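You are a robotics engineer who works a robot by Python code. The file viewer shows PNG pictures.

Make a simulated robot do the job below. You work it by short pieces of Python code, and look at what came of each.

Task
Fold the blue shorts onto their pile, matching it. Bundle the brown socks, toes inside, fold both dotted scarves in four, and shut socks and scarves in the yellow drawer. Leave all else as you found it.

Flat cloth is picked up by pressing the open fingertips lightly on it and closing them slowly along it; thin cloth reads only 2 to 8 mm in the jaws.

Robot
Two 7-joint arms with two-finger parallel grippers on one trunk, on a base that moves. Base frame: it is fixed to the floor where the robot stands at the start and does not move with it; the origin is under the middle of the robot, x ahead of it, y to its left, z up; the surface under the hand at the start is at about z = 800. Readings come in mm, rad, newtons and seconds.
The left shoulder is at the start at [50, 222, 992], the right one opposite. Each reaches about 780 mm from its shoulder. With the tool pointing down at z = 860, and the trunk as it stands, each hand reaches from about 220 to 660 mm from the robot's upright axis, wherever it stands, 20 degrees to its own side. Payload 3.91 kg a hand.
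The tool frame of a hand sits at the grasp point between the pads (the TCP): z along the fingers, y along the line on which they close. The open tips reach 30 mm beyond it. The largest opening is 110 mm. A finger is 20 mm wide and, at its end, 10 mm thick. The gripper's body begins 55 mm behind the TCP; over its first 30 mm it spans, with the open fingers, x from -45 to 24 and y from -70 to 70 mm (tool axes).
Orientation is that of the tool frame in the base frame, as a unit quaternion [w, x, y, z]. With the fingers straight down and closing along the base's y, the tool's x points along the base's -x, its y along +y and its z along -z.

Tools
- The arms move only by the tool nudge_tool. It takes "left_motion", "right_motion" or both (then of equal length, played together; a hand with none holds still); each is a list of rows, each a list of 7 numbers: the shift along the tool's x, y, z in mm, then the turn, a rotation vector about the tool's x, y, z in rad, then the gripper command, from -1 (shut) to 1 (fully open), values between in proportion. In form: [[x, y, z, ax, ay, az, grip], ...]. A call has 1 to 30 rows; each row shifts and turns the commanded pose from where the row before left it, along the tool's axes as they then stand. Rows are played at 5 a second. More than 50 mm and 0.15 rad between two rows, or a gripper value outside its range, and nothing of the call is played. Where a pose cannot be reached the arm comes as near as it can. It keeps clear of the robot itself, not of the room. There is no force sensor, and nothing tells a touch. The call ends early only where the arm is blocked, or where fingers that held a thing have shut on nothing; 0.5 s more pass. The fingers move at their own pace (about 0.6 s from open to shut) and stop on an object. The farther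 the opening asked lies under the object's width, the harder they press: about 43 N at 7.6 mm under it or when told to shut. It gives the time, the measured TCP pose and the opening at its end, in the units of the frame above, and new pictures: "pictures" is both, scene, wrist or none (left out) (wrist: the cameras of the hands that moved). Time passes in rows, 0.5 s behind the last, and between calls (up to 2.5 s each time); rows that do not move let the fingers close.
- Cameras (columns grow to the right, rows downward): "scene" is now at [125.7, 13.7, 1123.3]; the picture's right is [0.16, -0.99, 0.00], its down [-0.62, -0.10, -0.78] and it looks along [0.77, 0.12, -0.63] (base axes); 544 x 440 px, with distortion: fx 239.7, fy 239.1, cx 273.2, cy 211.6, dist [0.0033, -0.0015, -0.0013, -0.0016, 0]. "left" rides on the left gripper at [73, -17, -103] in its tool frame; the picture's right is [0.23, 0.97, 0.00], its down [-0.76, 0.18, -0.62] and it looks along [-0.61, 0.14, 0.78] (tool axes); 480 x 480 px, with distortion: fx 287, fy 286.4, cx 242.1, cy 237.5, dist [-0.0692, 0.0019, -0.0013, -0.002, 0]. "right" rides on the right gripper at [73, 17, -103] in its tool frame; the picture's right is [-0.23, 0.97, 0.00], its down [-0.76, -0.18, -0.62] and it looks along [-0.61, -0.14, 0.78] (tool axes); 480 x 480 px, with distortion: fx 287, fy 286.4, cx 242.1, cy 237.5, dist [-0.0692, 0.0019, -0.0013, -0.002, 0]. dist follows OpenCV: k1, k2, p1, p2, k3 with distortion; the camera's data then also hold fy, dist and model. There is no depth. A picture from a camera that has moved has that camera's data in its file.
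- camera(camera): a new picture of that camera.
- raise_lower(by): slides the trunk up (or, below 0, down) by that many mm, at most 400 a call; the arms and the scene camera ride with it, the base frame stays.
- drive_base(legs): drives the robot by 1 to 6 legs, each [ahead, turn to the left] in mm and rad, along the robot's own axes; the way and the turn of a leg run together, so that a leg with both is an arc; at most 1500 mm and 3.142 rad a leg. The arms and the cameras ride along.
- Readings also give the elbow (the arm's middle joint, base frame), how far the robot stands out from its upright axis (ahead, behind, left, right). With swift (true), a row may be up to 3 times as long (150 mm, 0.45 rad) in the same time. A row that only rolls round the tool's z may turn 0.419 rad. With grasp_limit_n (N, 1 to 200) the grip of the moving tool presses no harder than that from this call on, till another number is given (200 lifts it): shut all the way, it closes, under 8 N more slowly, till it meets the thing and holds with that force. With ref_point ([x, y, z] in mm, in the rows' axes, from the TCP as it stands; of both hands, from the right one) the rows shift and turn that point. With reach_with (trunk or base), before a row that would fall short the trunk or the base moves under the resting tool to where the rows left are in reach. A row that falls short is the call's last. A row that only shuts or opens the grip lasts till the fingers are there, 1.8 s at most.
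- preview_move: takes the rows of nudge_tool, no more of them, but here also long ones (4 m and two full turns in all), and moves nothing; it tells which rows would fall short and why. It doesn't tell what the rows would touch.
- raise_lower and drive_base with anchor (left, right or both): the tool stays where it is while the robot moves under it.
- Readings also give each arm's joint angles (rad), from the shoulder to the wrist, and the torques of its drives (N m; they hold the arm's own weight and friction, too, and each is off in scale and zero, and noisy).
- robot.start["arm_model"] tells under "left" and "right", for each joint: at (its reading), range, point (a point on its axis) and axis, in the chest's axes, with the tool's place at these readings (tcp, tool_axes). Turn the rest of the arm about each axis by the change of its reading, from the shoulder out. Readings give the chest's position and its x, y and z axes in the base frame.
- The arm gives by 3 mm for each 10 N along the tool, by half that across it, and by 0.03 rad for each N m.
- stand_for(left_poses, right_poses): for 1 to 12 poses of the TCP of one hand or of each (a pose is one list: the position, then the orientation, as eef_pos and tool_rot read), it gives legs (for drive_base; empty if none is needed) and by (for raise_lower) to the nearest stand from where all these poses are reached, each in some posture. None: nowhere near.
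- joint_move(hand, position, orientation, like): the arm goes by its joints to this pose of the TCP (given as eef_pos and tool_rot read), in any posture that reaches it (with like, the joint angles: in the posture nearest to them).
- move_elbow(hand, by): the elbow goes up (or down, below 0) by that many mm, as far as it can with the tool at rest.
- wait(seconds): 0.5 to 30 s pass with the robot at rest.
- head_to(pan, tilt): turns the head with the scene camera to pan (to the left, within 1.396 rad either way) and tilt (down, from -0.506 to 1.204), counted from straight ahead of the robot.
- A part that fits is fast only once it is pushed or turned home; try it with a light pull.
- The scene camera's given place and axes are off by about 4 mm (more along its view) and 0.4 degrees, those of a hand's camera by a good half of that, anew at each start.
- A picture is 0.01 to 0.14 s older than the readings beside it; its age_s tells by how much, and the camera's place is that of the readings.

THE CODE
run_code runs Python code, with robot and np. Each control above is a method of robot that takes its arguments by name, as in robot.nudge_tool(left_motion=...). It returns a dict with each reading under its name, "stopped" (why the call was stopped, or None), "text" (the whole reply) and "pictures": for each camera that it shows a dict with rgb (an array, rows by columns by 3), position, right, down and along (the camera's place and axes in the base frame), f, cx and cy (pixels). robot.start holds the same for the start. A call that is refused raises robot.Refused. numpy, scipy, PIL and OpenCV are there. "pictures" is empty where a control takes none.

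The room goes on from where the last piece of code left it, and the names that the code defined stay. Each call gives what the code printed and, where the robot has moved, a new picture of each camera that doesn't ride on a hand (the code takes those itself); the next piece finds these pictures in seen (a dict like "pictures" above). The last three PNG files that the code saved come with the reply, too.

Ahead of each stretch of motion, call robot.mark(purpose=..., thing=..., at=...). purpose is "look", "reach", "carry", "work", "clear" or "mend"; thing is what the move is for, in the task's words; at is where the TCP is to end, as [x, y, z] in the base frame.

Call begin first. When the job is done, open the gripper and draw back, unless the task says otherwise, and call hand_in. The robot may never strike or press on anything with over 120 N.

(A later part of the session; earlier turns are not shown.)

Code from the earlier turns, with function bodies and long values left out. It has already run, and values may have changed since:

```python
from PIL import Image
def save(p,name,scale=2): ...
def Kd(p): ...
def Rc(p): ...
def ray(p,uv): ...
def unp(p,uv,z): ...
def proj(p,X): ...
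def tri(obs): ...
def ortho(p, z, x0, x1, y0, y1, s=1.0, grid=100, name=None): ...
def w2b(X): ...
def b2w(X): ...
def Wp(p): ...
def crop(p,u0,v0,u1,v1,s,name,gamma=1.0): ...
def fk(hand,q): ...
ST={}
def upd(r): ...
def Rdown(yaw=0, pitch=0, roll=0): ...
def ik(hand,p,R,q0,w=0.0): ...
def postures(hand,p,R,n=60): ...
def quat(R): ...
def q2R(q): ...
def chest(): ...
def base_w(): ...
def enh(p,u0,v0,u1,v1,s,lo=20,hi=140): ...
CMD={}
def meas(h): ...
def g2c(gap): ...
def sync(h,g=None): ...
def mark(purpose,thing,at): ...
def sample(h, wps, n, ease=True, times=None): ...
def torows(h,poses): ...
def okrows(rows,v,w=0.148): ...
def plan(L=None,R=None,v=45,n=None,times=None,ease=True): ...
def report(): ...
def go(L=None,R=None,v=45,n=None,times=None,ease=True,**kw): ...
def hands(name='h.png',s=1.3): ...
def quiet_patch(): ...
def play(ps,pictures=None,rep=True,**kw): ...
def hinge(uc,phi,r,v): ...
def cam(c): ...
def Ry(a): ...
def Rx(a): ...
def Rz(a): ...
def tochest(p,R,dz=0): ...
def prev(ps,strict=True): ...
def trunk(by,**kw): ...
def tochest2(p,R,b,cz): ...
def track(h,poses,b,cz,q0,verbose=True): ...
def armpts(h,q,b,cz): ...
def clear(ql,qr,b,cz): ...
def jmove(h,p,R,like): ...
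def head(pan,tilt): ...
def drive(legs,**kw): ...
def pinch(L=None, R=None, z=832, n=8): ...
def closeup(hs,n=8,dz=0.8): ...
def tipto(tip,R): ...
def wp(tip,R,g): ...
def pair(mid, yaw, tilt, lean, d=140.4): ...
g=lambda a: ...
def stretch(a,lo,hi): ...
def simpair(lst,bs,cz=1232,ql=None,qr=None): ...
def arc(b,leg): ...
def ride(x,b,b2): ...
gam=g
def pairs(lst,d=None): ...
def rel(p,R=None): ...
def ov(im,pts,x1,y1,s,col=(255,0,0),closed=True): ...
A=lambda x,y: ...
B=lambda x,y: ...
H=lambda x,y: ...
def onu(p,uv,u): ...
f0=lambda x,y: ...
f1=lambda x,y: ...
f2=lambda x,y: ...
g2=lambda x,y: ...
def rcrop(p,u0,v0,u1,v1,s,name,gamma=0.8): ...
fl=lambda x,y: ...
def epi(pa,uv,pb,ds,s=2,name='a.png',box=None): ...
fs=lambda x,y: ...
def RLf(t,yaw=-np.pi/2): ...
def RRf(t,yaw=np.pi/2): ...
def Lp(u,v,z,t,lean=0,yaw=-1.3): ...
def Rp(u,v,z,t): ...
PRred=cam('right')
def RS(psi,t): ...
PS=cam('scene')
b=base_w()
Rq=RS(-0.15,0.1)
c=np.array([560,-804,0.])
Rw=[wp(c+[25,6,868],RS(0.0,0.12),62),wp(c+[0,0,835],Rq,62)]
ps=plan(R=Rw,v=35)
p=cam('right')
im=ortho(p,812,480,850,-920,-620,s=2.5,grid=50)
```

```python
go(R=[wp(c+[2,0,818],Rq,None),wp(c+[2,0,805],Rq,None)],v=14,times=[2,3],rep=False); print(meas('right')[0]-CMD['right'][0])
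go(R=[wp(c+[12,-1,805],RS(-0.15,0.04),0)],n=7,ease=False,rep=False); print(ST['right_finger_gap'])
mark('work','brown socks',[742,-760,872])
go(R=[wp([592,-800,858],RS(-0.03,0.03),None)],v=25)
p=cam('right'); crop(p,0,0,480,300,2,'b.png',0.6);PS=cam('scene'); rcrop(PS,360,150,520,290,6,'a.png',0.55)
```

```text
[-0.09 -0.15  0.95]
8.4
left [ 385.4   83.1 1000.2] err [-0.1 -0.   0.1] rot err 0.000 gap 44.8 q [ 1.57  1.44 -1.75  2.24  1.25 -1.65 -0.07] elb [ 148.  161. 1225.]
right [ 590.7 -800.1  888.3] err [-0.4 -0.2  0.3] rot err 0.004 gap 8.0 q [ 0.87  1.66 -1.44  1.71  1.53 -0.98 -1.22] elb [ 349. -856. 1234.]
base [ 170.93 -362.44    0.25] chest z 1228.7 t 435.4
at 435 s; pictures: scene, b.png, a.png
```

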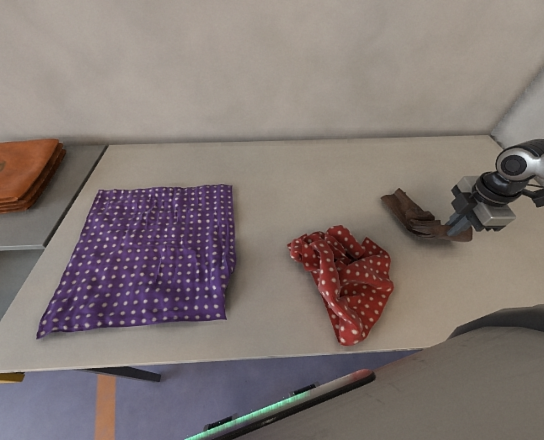

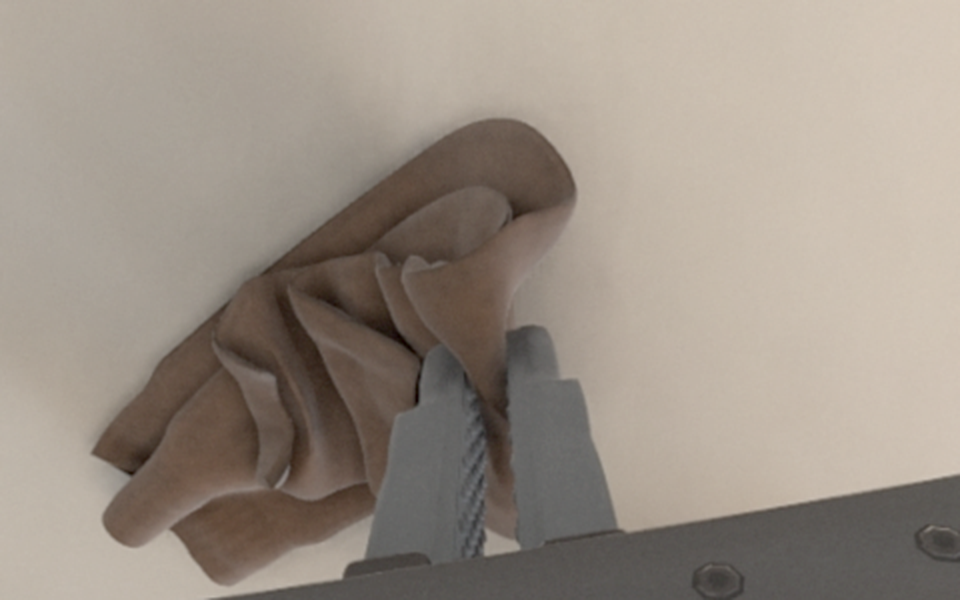

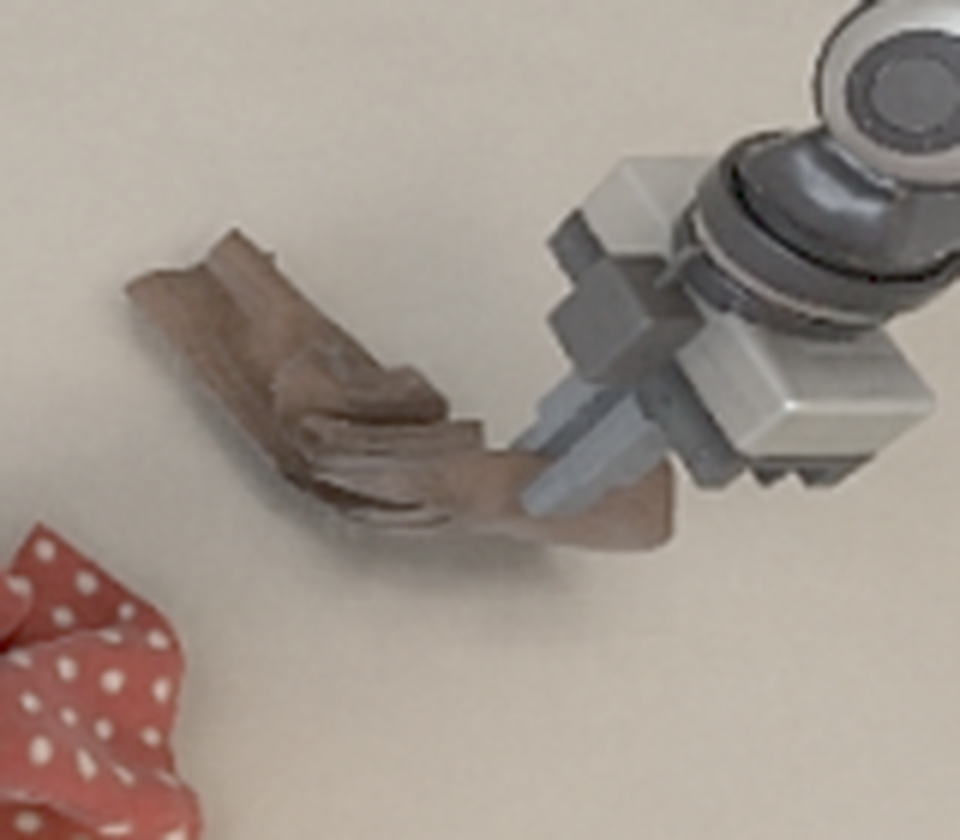

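```python
Rw=[wp([645,-790,890],RS(0.2,-0.05),None),wp([705,-771,880],RS(0.42,-0.15),None),wp([738,-757,846],RS(0.55,-0.2),None)]
ps=plan(R=Rw,v=22); prev(ps); play(ps)
p=cam('right'); crop(p,0,0,480,300,2,'b.png',0.6);PS=cam('scene'); rcrop(PS,350,140,510,280,6,'a.png',0.55)
im=ortho(p,820,550,850,-920,-620,s=2.5,grid=50); Image.fromarray(gam(im)).save('o.png')
```

```text
11 rows: every row is in reach
left [ 385.5   83.1 1000. ] err [ 0.   0.  -0.1] rot err 0.000 gap 44.8 q [ 1.57  1.45 -1.75  2.24  1.25 -1.65 -0.07] elb [ 148.  161. 1225.]
right [ 743.4 -754.1  875.5] err [ 0.3 -0.2  0.1] rot err 0.003 gap 8.0 q [ 1.12  0.95 -1.38  0.83  1.42 -1.45 -1.99] elb [ 501. -747. 1150.]
base [ 170.93 -362.44    0.25] chest z 1228.7 t 437.9
at 438 s; pictures: scene, b.png, a.png, o.png
```

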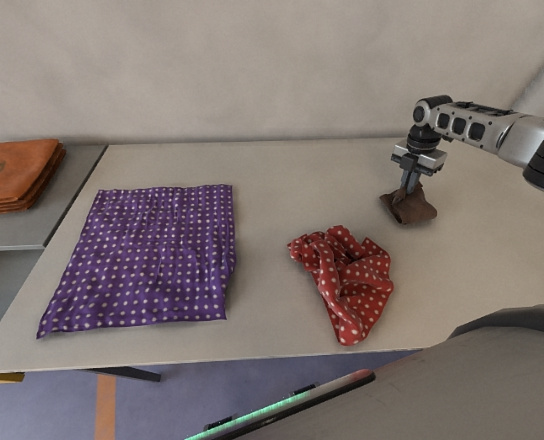

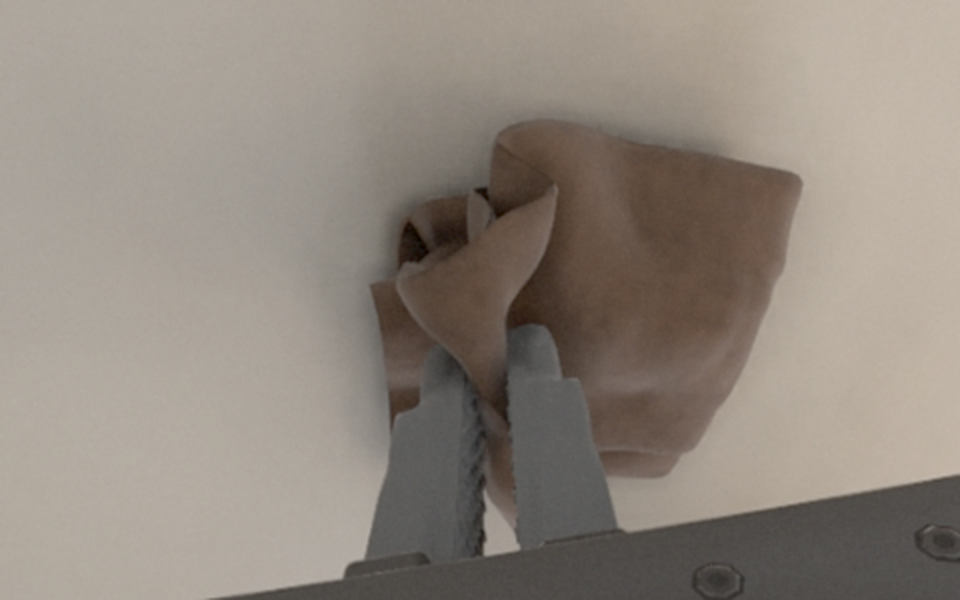

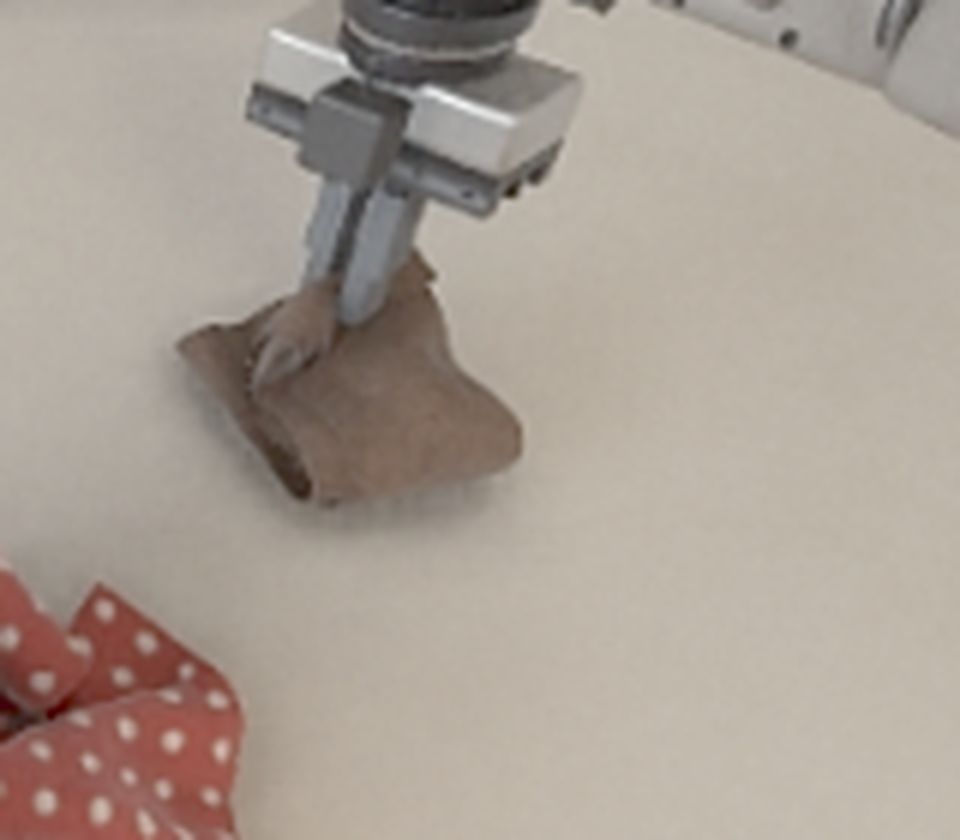

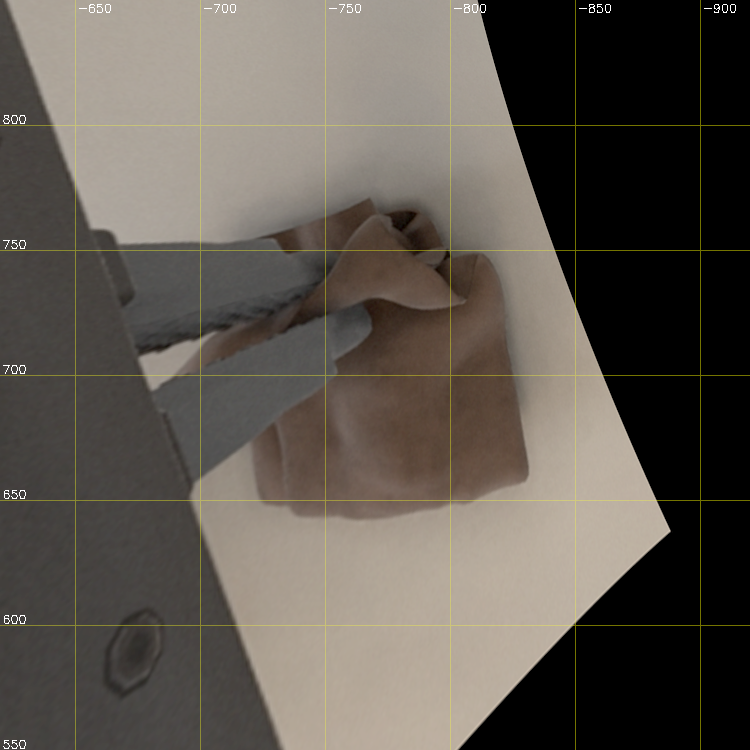

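```python
go(R=[wp([736,-758,813],RS(0.5,-0.05),None)],v=14,rep=False); print(meas('right')[0]-CMD['right'][0])
mark('carry','brown socks',[705,-850,843])
Rw=[wp([705,-850,813],Rx(-0.1)@RS(0.35,0.0),None)]
ps=plan(R=Rw,v=22); prev(ps); play(ps)
p=cam('right'); crop(p,0,0,480,300,2,'b.png',0.6);PS=cam('scene'); rcrop(PS,360,140,520,280,6,'a.png',0.55)
```

```text
[0.43 0.29 1.74]
7 rows: every row is in reach
left [385.3  83.4 999.9] err [-0.3  0.3 -0.2] rot err 0.002 gap 44.8 q [ 1.57  1.45 -1.75  2.24  1.25 -1.65 -0.07] elb [ 147.  161. 1225.]
right [ 705.9 -845.8  844.5] err [0.9 1.2 1.6] rot err 0.004 gap 8.0 q [ 0.9   1.19 -1.3   0.95  1.48 -1.14 -1.9 ] elb [ 444. -802. 1153.]
base [ 170.93 -362.44    0.25] chest z 1228.7 t 443.0
at 443 s; pictures: scene, b.png, a.png
```

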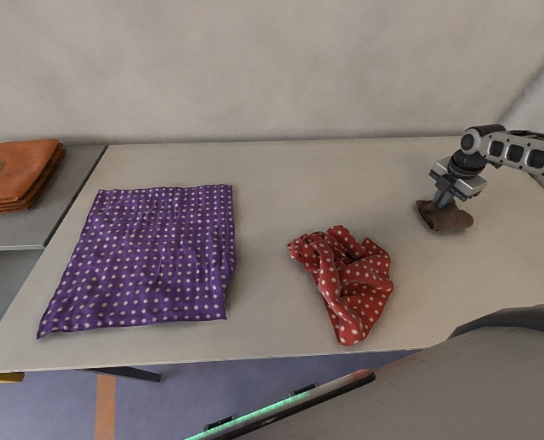

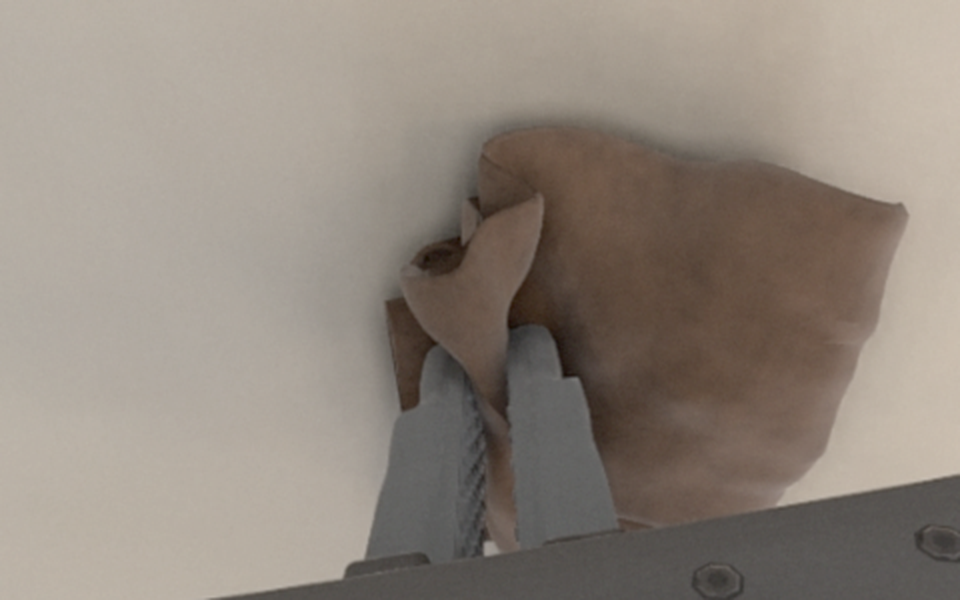

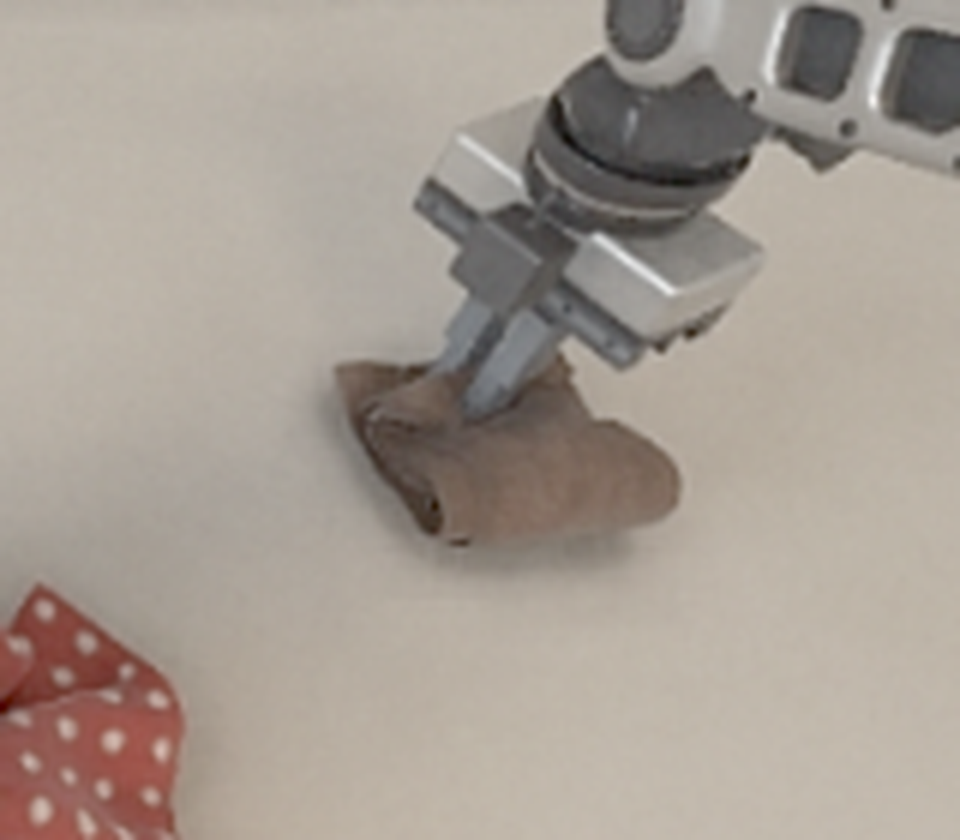

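```python
fs=lambda x,y:np.array([360+x/6-0.5,140+y/6-0.5])
print(tri([(PRred,g2(167,271)),(PS,fs(40,582))]))
print(tri([(PRred,g2(178,251)),(PS,fs(44,608))]))
print(tri([(PRred,g2(167,207)),(PS,fs(86,641))]))
print(tri([(PRred,g2(222,241)),(PS,fs(38,654))]))
mark('clear','brown socks',[700,-840,920])
go(R=[(CMD['right'][0]+[0,0,6],None,28)],n=3,rep=False)
Rw=[(CMD['right'][0]+[0,0,45],None,30),([660,-760,935],RS(0.3,0.1),48)]
ps=plan(R=Rw,v=35); prev(ps); play(ps)
p=cam('right'); PRb=p; crop(p,0,0,480,300,2,'b.png',0.6);PS=cam('scene'); rcrop(PS,280,140,520,360,4,'a.png',0.55)
im=ortho(PRred,804,500,700,-720,-500,s=4,grid=50); Image.fromarray(gam(im)).save('o.png')
```

```text
(array([ 622.59, -624.32,  793.94]), [array([-0.9,  0.9]), array([-0.1,  0.5])])
(array([ 612.14, -624.8 ,  788.64]), [array([-0.8,  1. ]), array([-0. ,  0.5])])
(array([ 593.72, -637.82,  789.85]), [array([-0.9,  1.1]), array([-0. ,  0.5])])
(array([ 582.19, -608.74,  803.91]), [array([-0., -0.]), array([-0.,  0.])])
7 rows: every row is in reach
left [ 385.7   83.  1000.1] err [ 0.1 -0.1  0. ] rot err 0.000 gap 44.8 q [ 1.57  1.44 -1.75  2.24  1.25 -1.65 -0.07] elb [ 148.  161. 1225.]
right [ 660.6 -759.5  934.9] err [ 0.6  0.5 -0.1] rot err 0.003 gap 49.3 q [ 0.9   1.52 -1.22  1.64  1.51 -1.16 -1.49] elb [ 380. -847. 1214.]
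base [ 170.93 -362.44    0.25] chest z 1228.7 t 446.1
at 446 s; pictures: scene, b.png, a.png, o.png
```

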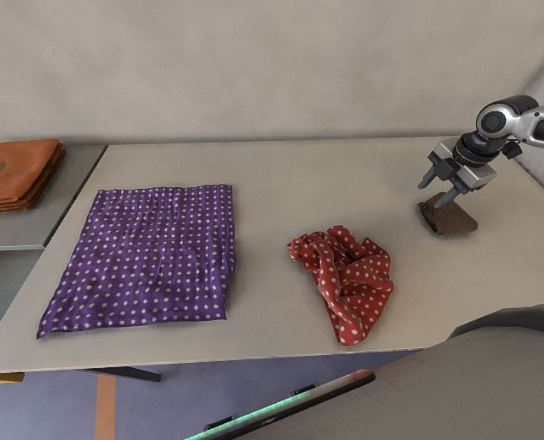

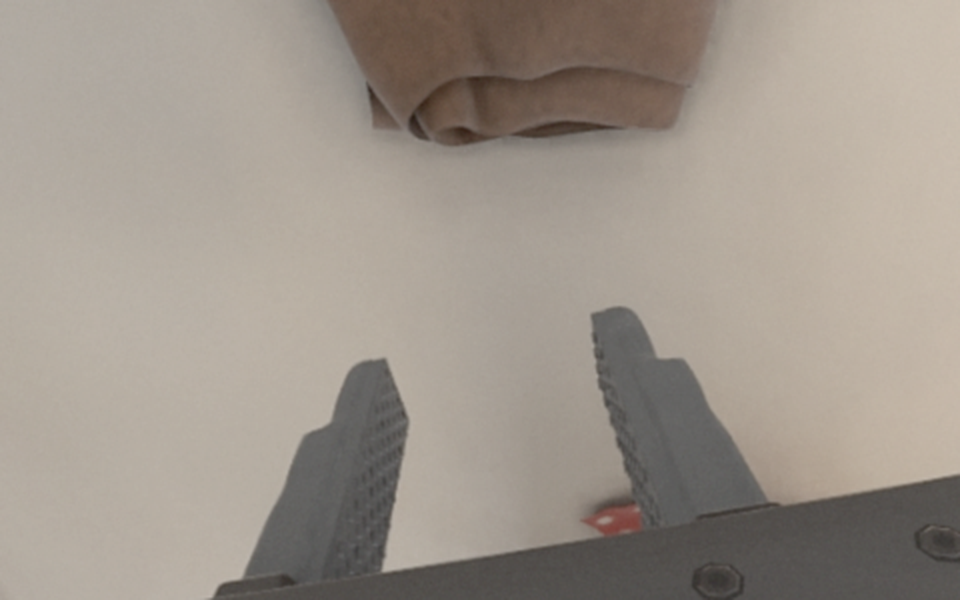

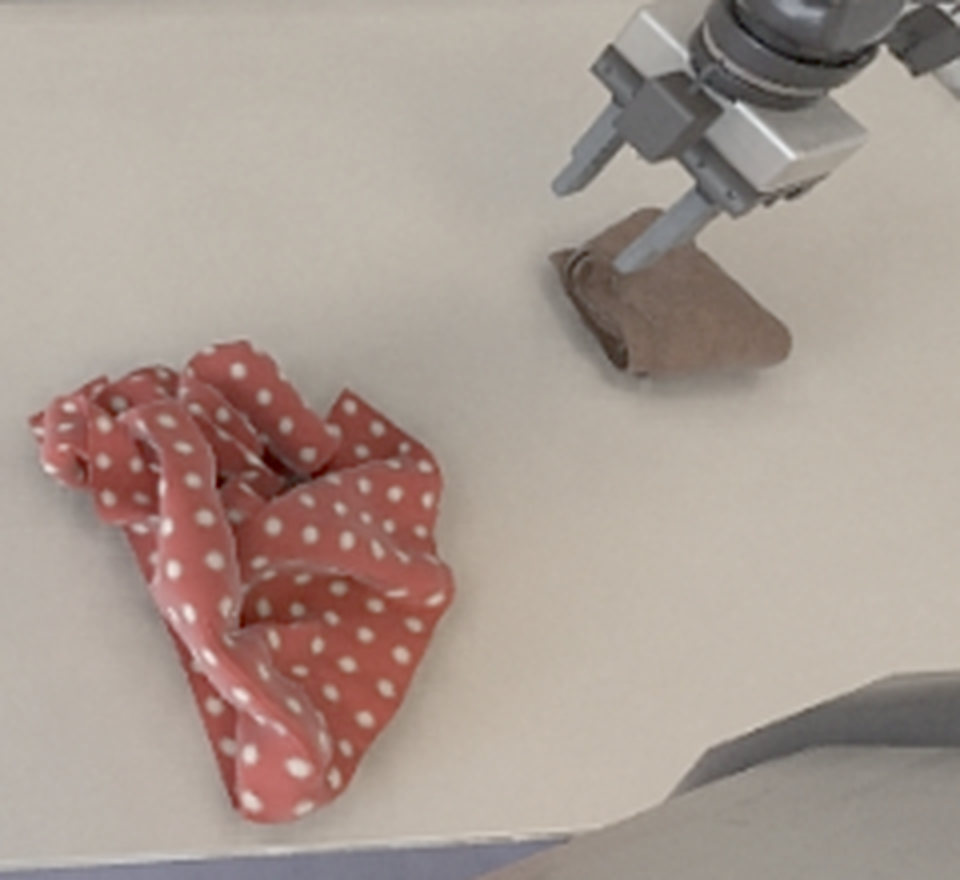

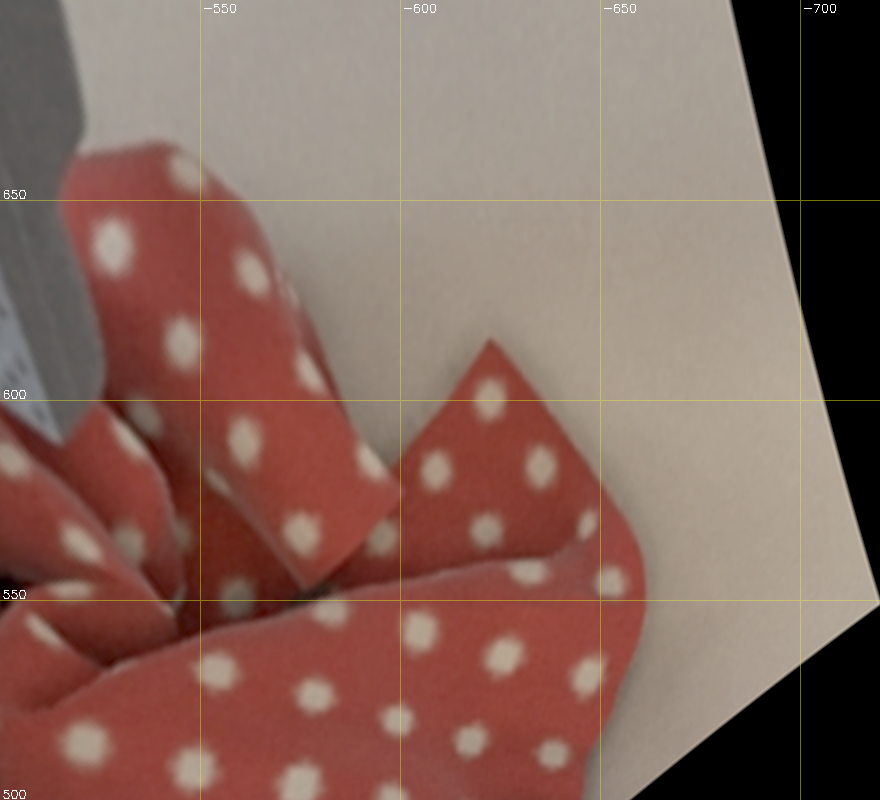

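```python
mark('reach','dotted scarf (red)',[604,-622,830])
Rw=[([618,-660,915],RS(0.05,0.0),42),([604,-622,868],RS(0.0,0.0),42)]
ps=plan(R=Rw,v=35); prev(ps); play(ps)
p=cam('right'); crop(p,0,0,480,300,2,'b.png',0.6)
print(tri([(PRred,g2(167,271)),(PRb,g2(582,520))]))
im=ortho(p,803,500,700,-720,-500,s=4,grid=50); Image.fromarray(gam(im)).save('o.png')
```

```text
7 rows: every row is in reach
left [ 385.5   83.1 1000.1] err [0. 0. 0.] rot err 0.000 gap 44.8 q [ 1.57  1.45 -1.75  2.24  1.25 -1.65 -0.07] elb [ 147.  161. 1225.]
right [ 603.6 -622.   867.2] err [-0.4  0.  -0.8] rot err 0.004 gap 42.3 q [ 0.91  1.29 -1.4   1.9   1.24 -1.2  -0.67] elb [ 425. -818. 1169.]
base [ 170.93 -362.44    0.25] chest z 1228.2 t 448.0
(array([ 611.71, -622.38,  807.6 ]), [array([0. , 0.2]), array([ 0.2, -0.1])])
at 448 s; pictures: scene, b.png, o.png
```

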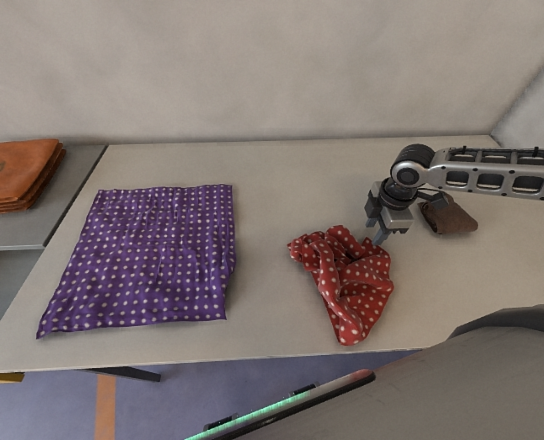

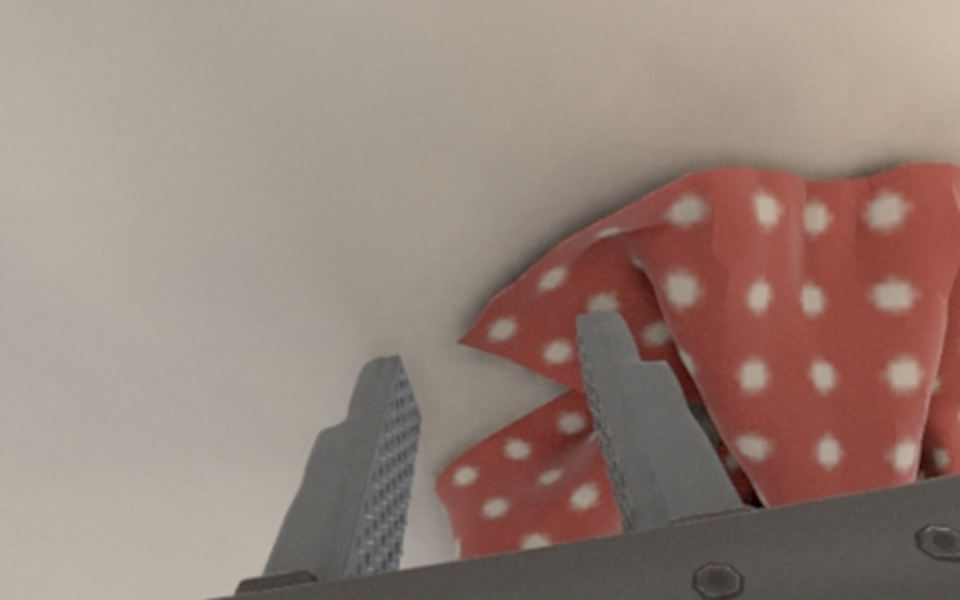

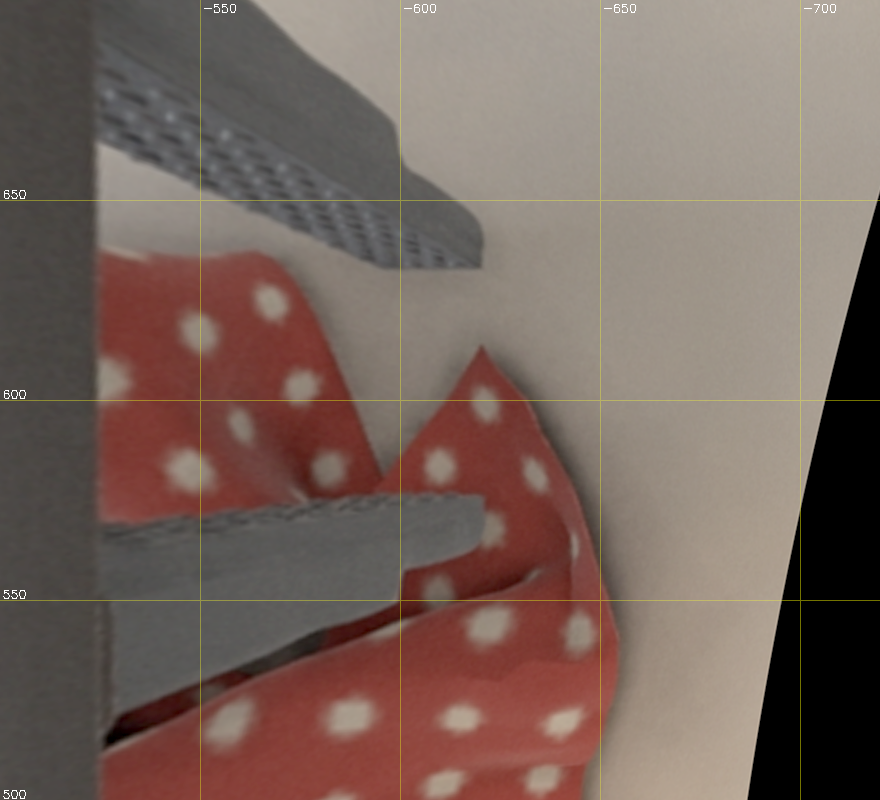

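```python
pinch(R=(602,-621),z=829.5)
closeup(['right'],n=5)
mark('carry','dotted scarf (red)',[580,-460,1490])
go(R=[([596,-612,930],RS(0.0,0.1),None)],v=35)
p=cam('right'); crop(p,0,0,480,300,2,'b.png',0.6)
```

```text
{'left': array([-0.5,  0.2,  0. ]), 'right': array([0.3, 0.3, 2. ])}
left [ 385.3   83.3 1000.1] err [-0.2  0.2  0. ] rot err 0.000 gap 44.8 q [ 1.57  1.45 -1.75  2.24  1.25 -1.65 -0.07] elb [ 147.  161. 1225.]
right [ 602.2 -620.4  831.6] err [0.2 0.6 1.3] rot err 0.007 gap 1.8 q [ 0.85  1.24 -1.42  1.83  1.19 -1.12 -0.67] elb [ 431. -811. 1154.]
base [ 170.93 -362.44    0.25] chest z 1228.2 t 451.6
left [ 385.4   83.1 1000.1] err [-0.1 -0.   0. ] rot err 0.000 gap 44.8 q [ 1.57  1.45 -1.75  2.24  1.25 -1.65 -0.07] elb [ 147.  161. 1225.]
right [ 596.1 -612.5  930.5] err [ 0.1 -0.5  0.5] rot err 0.003 gap 1.8 q [ 0.95  1.41 -1.3   2.11  1.22 -1.28 -0.57] elb [ 407. -833. 1193.]
base [ 170.93 -362.44    0.25] chest z 1228.2 t 453.0
at 453 s; pictures: scene, b.png
```

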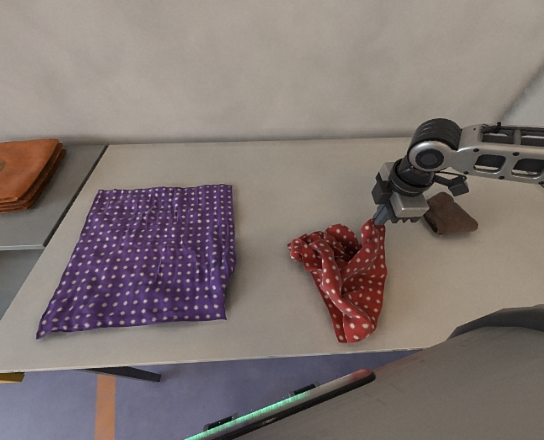

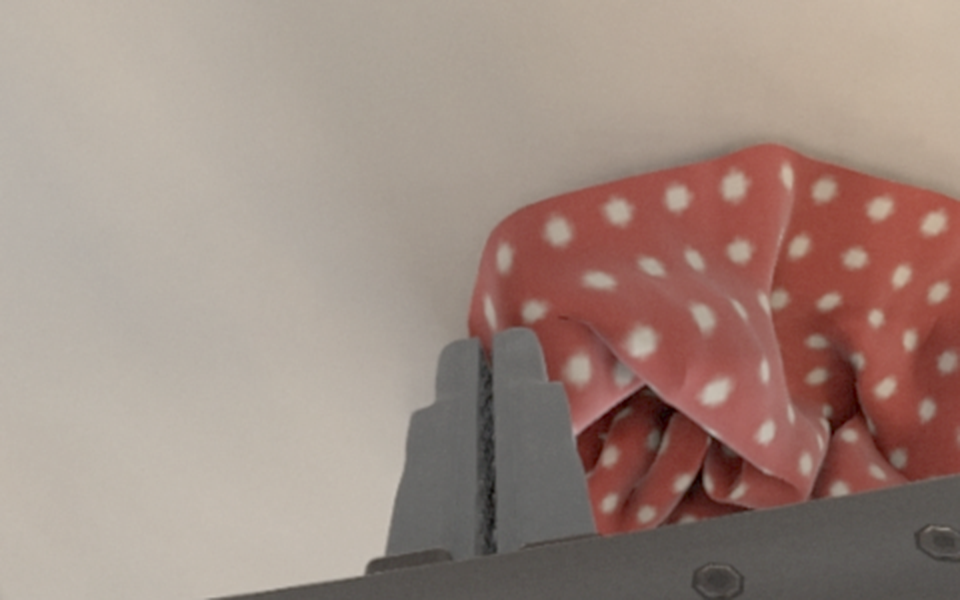

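```python
b=base_w()
Rw=[([600,-550,1130],RS(0.05,0.45),None),([640,-490,1330],RS(0.1,0.9),None),([660,-470,1490],RS(0.15,1.2),None)]
Lw=[([470,10,1050],Rx(0.15)@Rdown(-1.0,0.35),50),([570,-90,1100],Rdown(-1.1,0.75),56),([630,-190,1130],Rdown(-1.15,1.05),60)]
_=track('right',[(np.array(w[0],float),w[1]) for w in Rw],b,1229,ST['right_joint angles'])
_=track('left',[(np.array(w[0],float),w[1]) for w in Lw],b,1229,ST['left_joint angles'])
ps=plan(L=Lw,R=Rw,v=40,times=[1,2,2.9]); prev(ps); play(ps)
PS=cam('scene'); save(PS,'s.png',2); hands('h.png')
```

```text
right [ 600. -550. 1130.] [ 1.36  1.32 -1.03  2.38  1.35 -1.69 -0.38] m 0.13 e 0.0 0.00 elb [ 433. -818. 1220.] wr [ 517. -554. 1301.]
right [ 640. -490. 1330.] [ 1.82  0.94 -0.96  2.15  1.24 -1.92 -0.43] m 0.09 e 0.0 0.00 elb [ 506. -744. 1288.] wr [ 492. -505. 1448.]
right [ 660. -470. 1490.] [ 2.1   0.74 -0.98  1.79  1.06 -1.84 -0.69] m 0.17 e 0.0 0.00 elb [ 508. -701. 1356.] wr [ 485. -496. 1559.]
left [ 470.   10. 1050.] [ 1.62  1.35 -1.6   2.12  1.62 -1.34 -0.5 ] m 0.39 e 0.0 0.00 elb [ 175.  163. 1232.] wr [ 435.   37. 1235.]
left [ 570.  -90. 1100.] [ 1.49  1.09 -1.43  1.86  2.   -1.03 -0.69] m 0.65 e 0.0 0.00 elb [ 252.  150. 1219.] wr [ 511.   25. 1239.]
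left [ 630. -190. 1130.] [ 1.39  0.82 -1.35  1.73  2.09 -0.8  -0.74] m 0.77 e 0.0 0.00 elb [ 322.  116. 1195.] wr [ 563.  -40. 1225.]
18 rows: every row is in reach
left [ 630.6 -190.4 1130.4] err [ 0.6 -0.4  0.4] rot err 0.004 gap 60.9 q [ 1.44  0.83 -1.41  1.74  2.14 -0.77 -0.77] elb [ 322.  117. 1203.]
right [ 659.9 -469.6 1490.6] err [-0.1  0.4  0.6] rot err 0.002 gap 1.8 q [ 2.22  0.78 -1.13  1.79  1.15 -1.76 -0.64] elb [ 494. -714. 1371.]
base [ 170.93 -362.44    0.25] chest z 1228.1 t 457.2
at 458 s; pictures: scene, s.png, h.png
```

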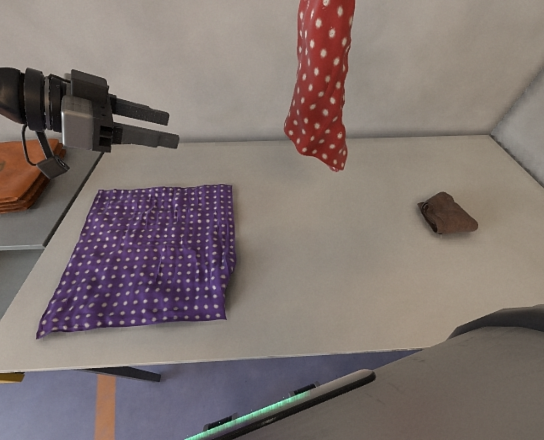

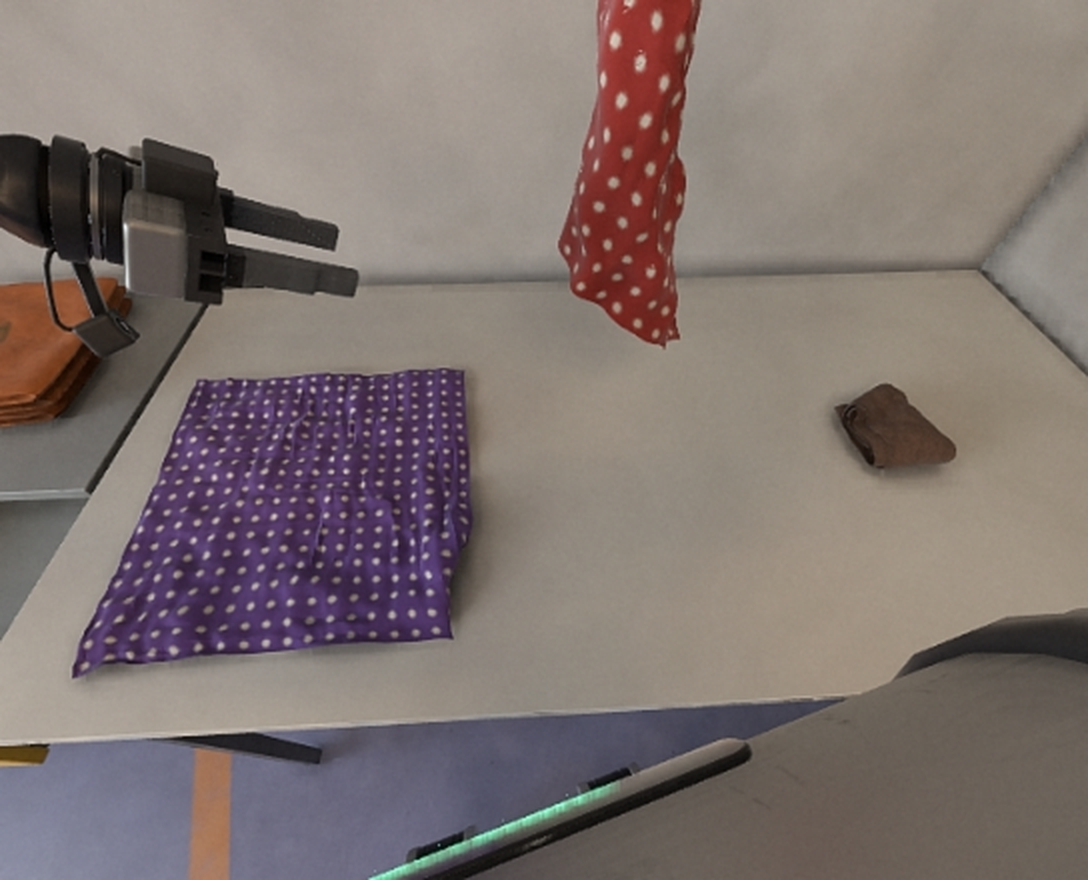

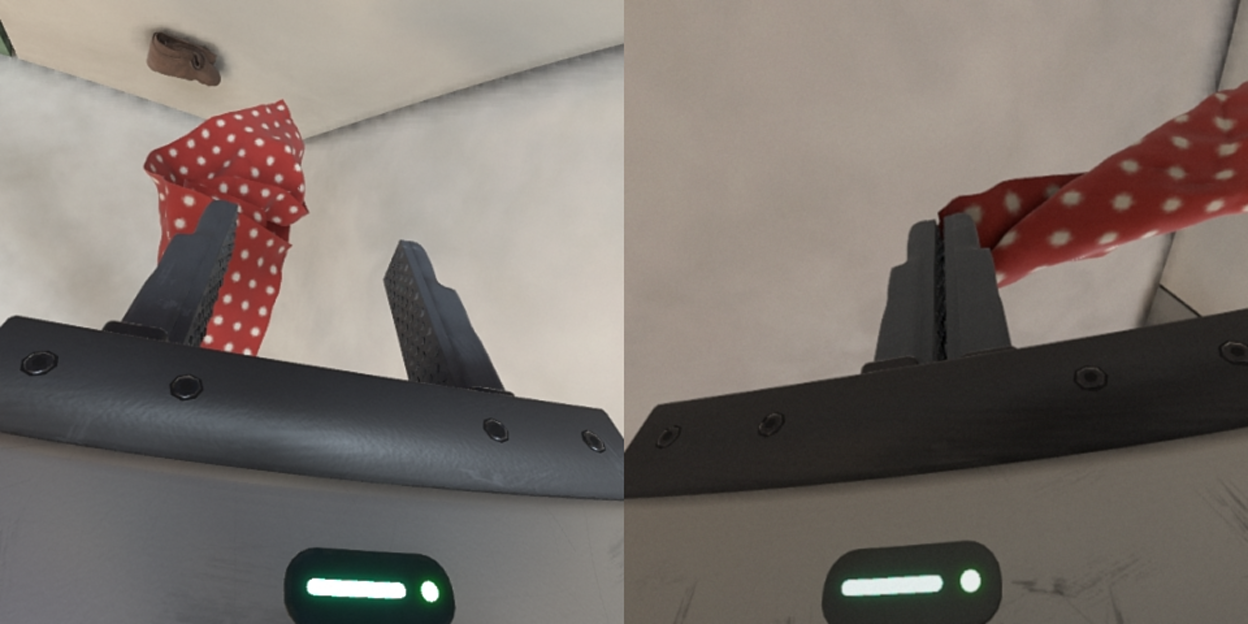

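```python
PL=cam('left'); PS=cam('scene'); PRr=cam('right')
rcrop(PL,90,50,270,280,5,'a.png',0.75); rcrop(PS,260,0,380,190,6,'b.png',0.75); rcrop(PRr,200,30,480,260,4,'c.png',0.6)
```

```text
at 461 s; pictures: a.png, b.png, c.png
```

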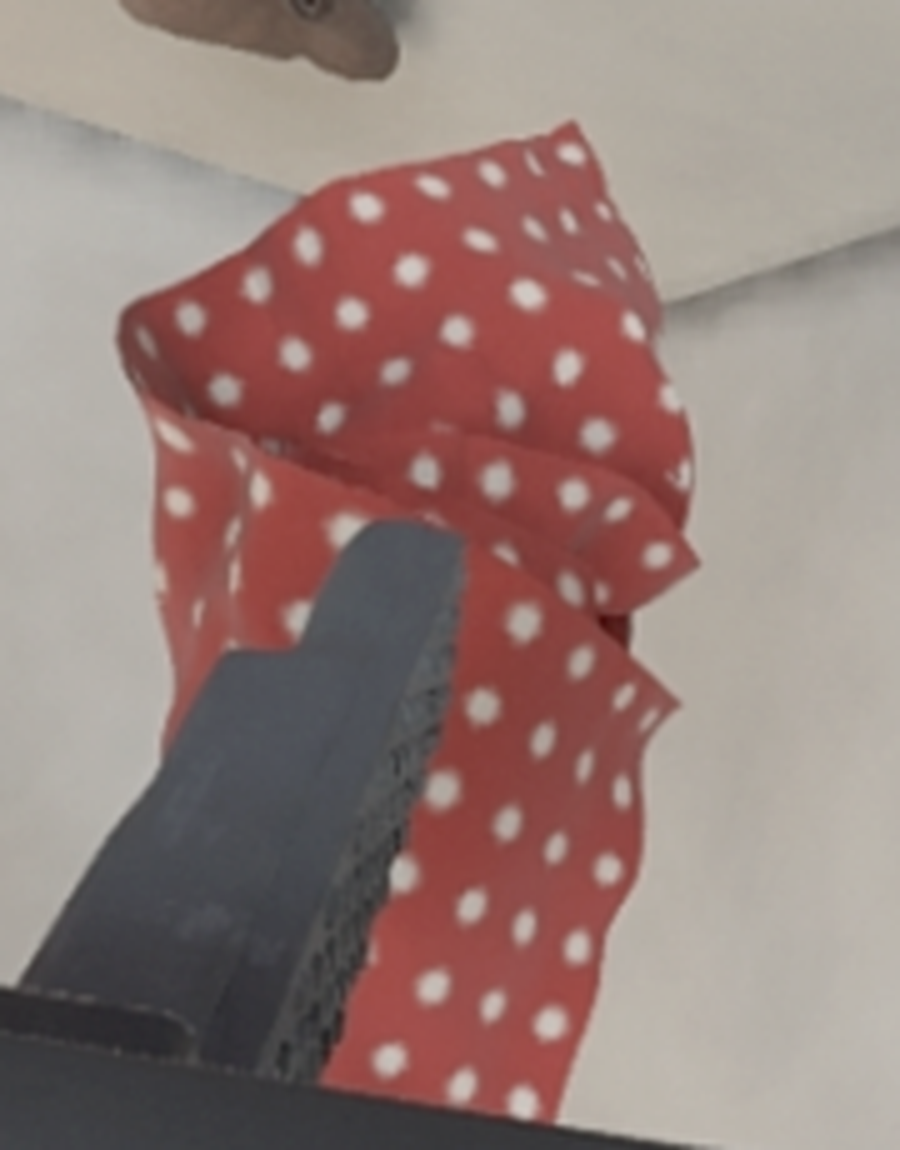

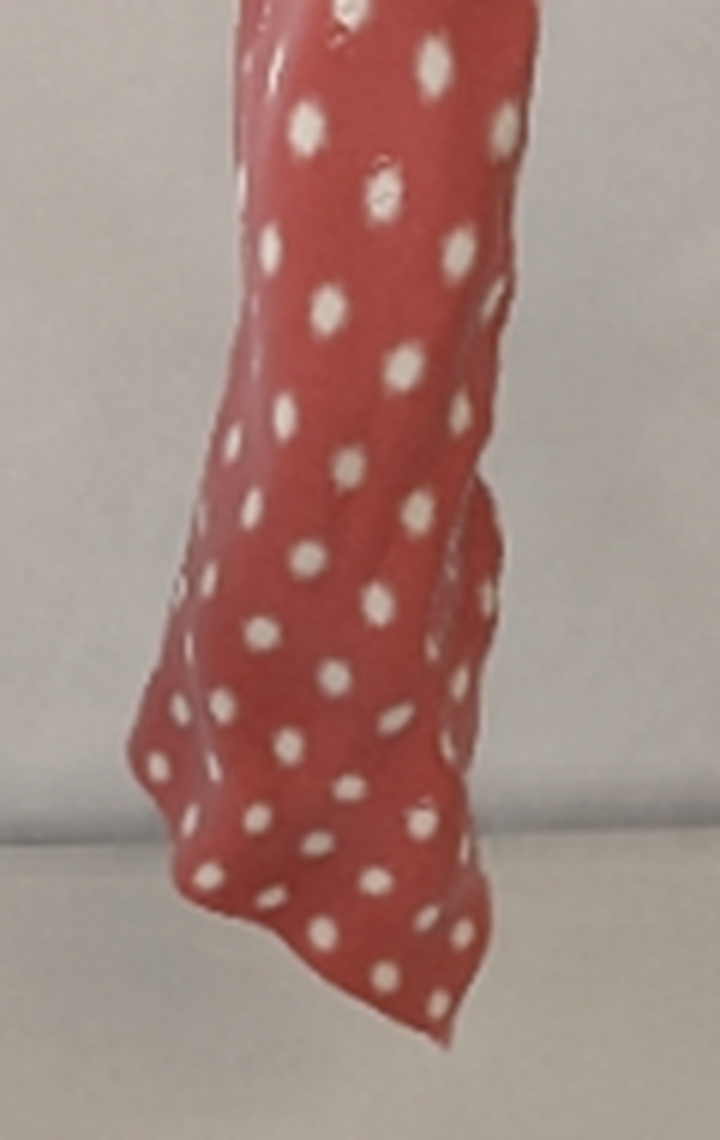

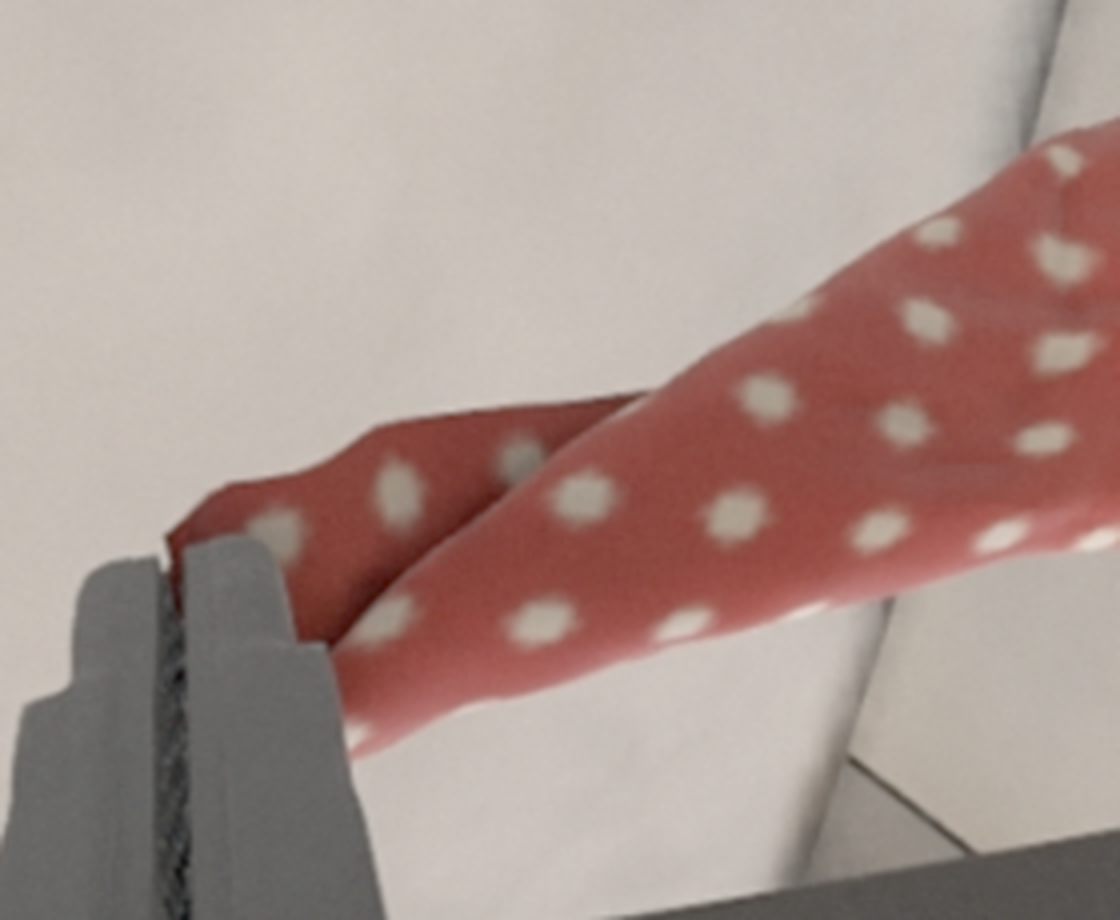

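```python
fl=lambda x,y:np.array([90+x/5-0.5,50+y/5-0.5]); fs=lambda x,y:np.array([260+x/6-0.5,y/6-0.5])
print('bottom',tri([(PL,fl(572,122)),(PS,fs(448,1048))]))
print('bend',tri([(PL,fl(120,330)),(PS,fs(175,880))]))
tipR=CMD['right'][0]+30*CMD['right'][1][:,2]; print('pinch',tipR)
for nm,uv in (('X',(680,705)),('Y',(700,565))):
    r_=ray(PL,fl(*uv))[0]; r_/=np.linalg.norm(r_)
    print(nm,[((PL['position']+d*r_).round().tolist(),int(np.linalg.norm(PL['position']+d*r_-tipR))) for d in (300,330,360,390,420)])
PLa=PL
```

```text
bottom (array([ 716.79, -527.24,  942.36]), [array([-0.9, -1.9]), array([ 0.1, -1.2])])
bend (array([ 603.41, -397.25, 1081.86]), [array([10.4, 21.3]), array([-1. , 13.2])])
pinch [ 687.65 -465.82 1479.13]
X [([701.0, -350.0, 1115.0], 382), ([715.0, -376.0, 1114.0], 376), ([728.0, -403.0, 1114.0], 372), ([742.0, -430.0, 1114.0], 371), ([756.0, -456.0, 1114.0], 371)]
Y [([699.0, -349.0, 1086.0], 410), ([713.0, -375.0, 1083.0], 406), ([726.0, -402.0, 1080.0], 406), ([740.0, -429.0, 1077.0], 407), ([753.0, -455.0, 1074.0], 410)]
at 461 s; pictures: none, as the robot has not moved
```

```python
for ps_,t_ in ((1.3,1.3),(1.15,1.35),(1.3,1.5)):
    Rw=[wp([660,-455,1440],RS(0.7,1.3),None),wp([630,-450,1400],RS(ps_,t_),None)]
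    _=track('right',[(w[0],w[1]) for w in Rw],b,1229,ST['right_joint angles'])
_=track('left',[wp([640,-290,1085],Rdown(-1.55,1.15),None)[:2],wp([640,-400,1035],Rdown(-1.7,1.15),None)[:2]],b,1229,ST['left_joint angles'])
```

```text
right [ 638. -474. 1448.] [ 1.96  1.14 -0.94  1.99  1.51 -1.24 -1.01] m 0.52 e 0.0 0.00 elb [ 460. -790. 1293.] wr [ 498. -591. 1499.]
right [ 622. -478. 1408.] [ 1.56  1.22 -0.7   1.84  2.19 -1.13 -1.8 ] m 0.67 e 0.0 0.00 elb [ 453. -804. 1243.] wr [ 573. -654. 1459.]
right [ 638. -474. 1448.] [ 1.96  1.14 -0.94  1.99  1.51 -1.24 -1.01] m 0.52 e 0.0 0.00 elb [ 460. -790. 1293.] wr [ 498. -591. 1499.]
right [ 618. -477. 1407.] [ 1.66  1.33 -0.83  1.98  2.09 -0.95 -1.64] m 0.54 e 0.0 0.00 elb [ 427. -821. 1250.] wr [ 542. -646. 1448.]
right [ 638. -474. 1448.] [ 1.96  1.14 -0.94  1.99  1.51 -1.24 -1.01] m 0.52 e 0.0 0.00 elb [ 460. -790. 1293.] wr [ 498. -591. 1499.]
right [ 622. -479. 1402.] [ 1.4   1.35 -0.68  1.94  2.37 -0.83 -1.98] m 0.50 e 0.1 0.00 elb [ 421. -825. 1231.] wr [ 571. -661. 1416.]
left [ 639. -263. 1097.] [ 1.28  0.51 -1.29  1.38  2.33 -1.07 -1.22] m 0.53 e 0.0 0.00 elb [ 385.   53. 1157.] wr [ 636.  -89. 1175.]
left [ 644. -373. 1047.] [ 1.23  0.17 -1.35  1.13  2.29 -1.07 -1.34] m 0.57 e 0.0 0.00 elb [ 429.  -36. 1134.] wr [ 666. -201. 1125.]
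at 461 s; pictures: none, as the robot has not moved
```

```python
mark('reach','dotted scarf (red)',[640,-370,1050])
Rw=[wp([660,-455,1440],RS(0.7,1.3),None),wp([635,-450,1400],RS(1.3,1.3),None)]
Lw=[wp([640,-230,1100],Rdown(-1.35,1.1),56),wp([638,-255,1085],Rdown(-1.55,1.15),56)]
ps=plan(L=Lw,R=Rw,n=13,times=[1,2]); prev(ps); play(ps)
PS=cam('scene'); save(PS,'s.png',2); PL=cam('left'); crop(PL,0,0,480,300,2,'a.png',0.8)
```

```text
13 rows: every row is in reach
left [ 637.2 -228.5 1097.7] err [-0.2 -0.8  0.4] rot err 0.007 gap 57.7 q [ 1.29  0.57 -1.29  1.37  2.37 -1.13 -1.27] elb [ 373.   67. 1161.]
right [ 627.1 -477.7 1408.2] err [-0.2  0.2  0.2] rot err 0.005 gap 1.8 q [ 1.61  1.23 -0.77  1.83  2.22 -1.11 -1.82] elb [ 454. -807. 1248.]
base [ 170.93 -362.44    0.25] chest z 1228.7 t 463.9
at 465 s; pictures: scene, s.png, a.png
```

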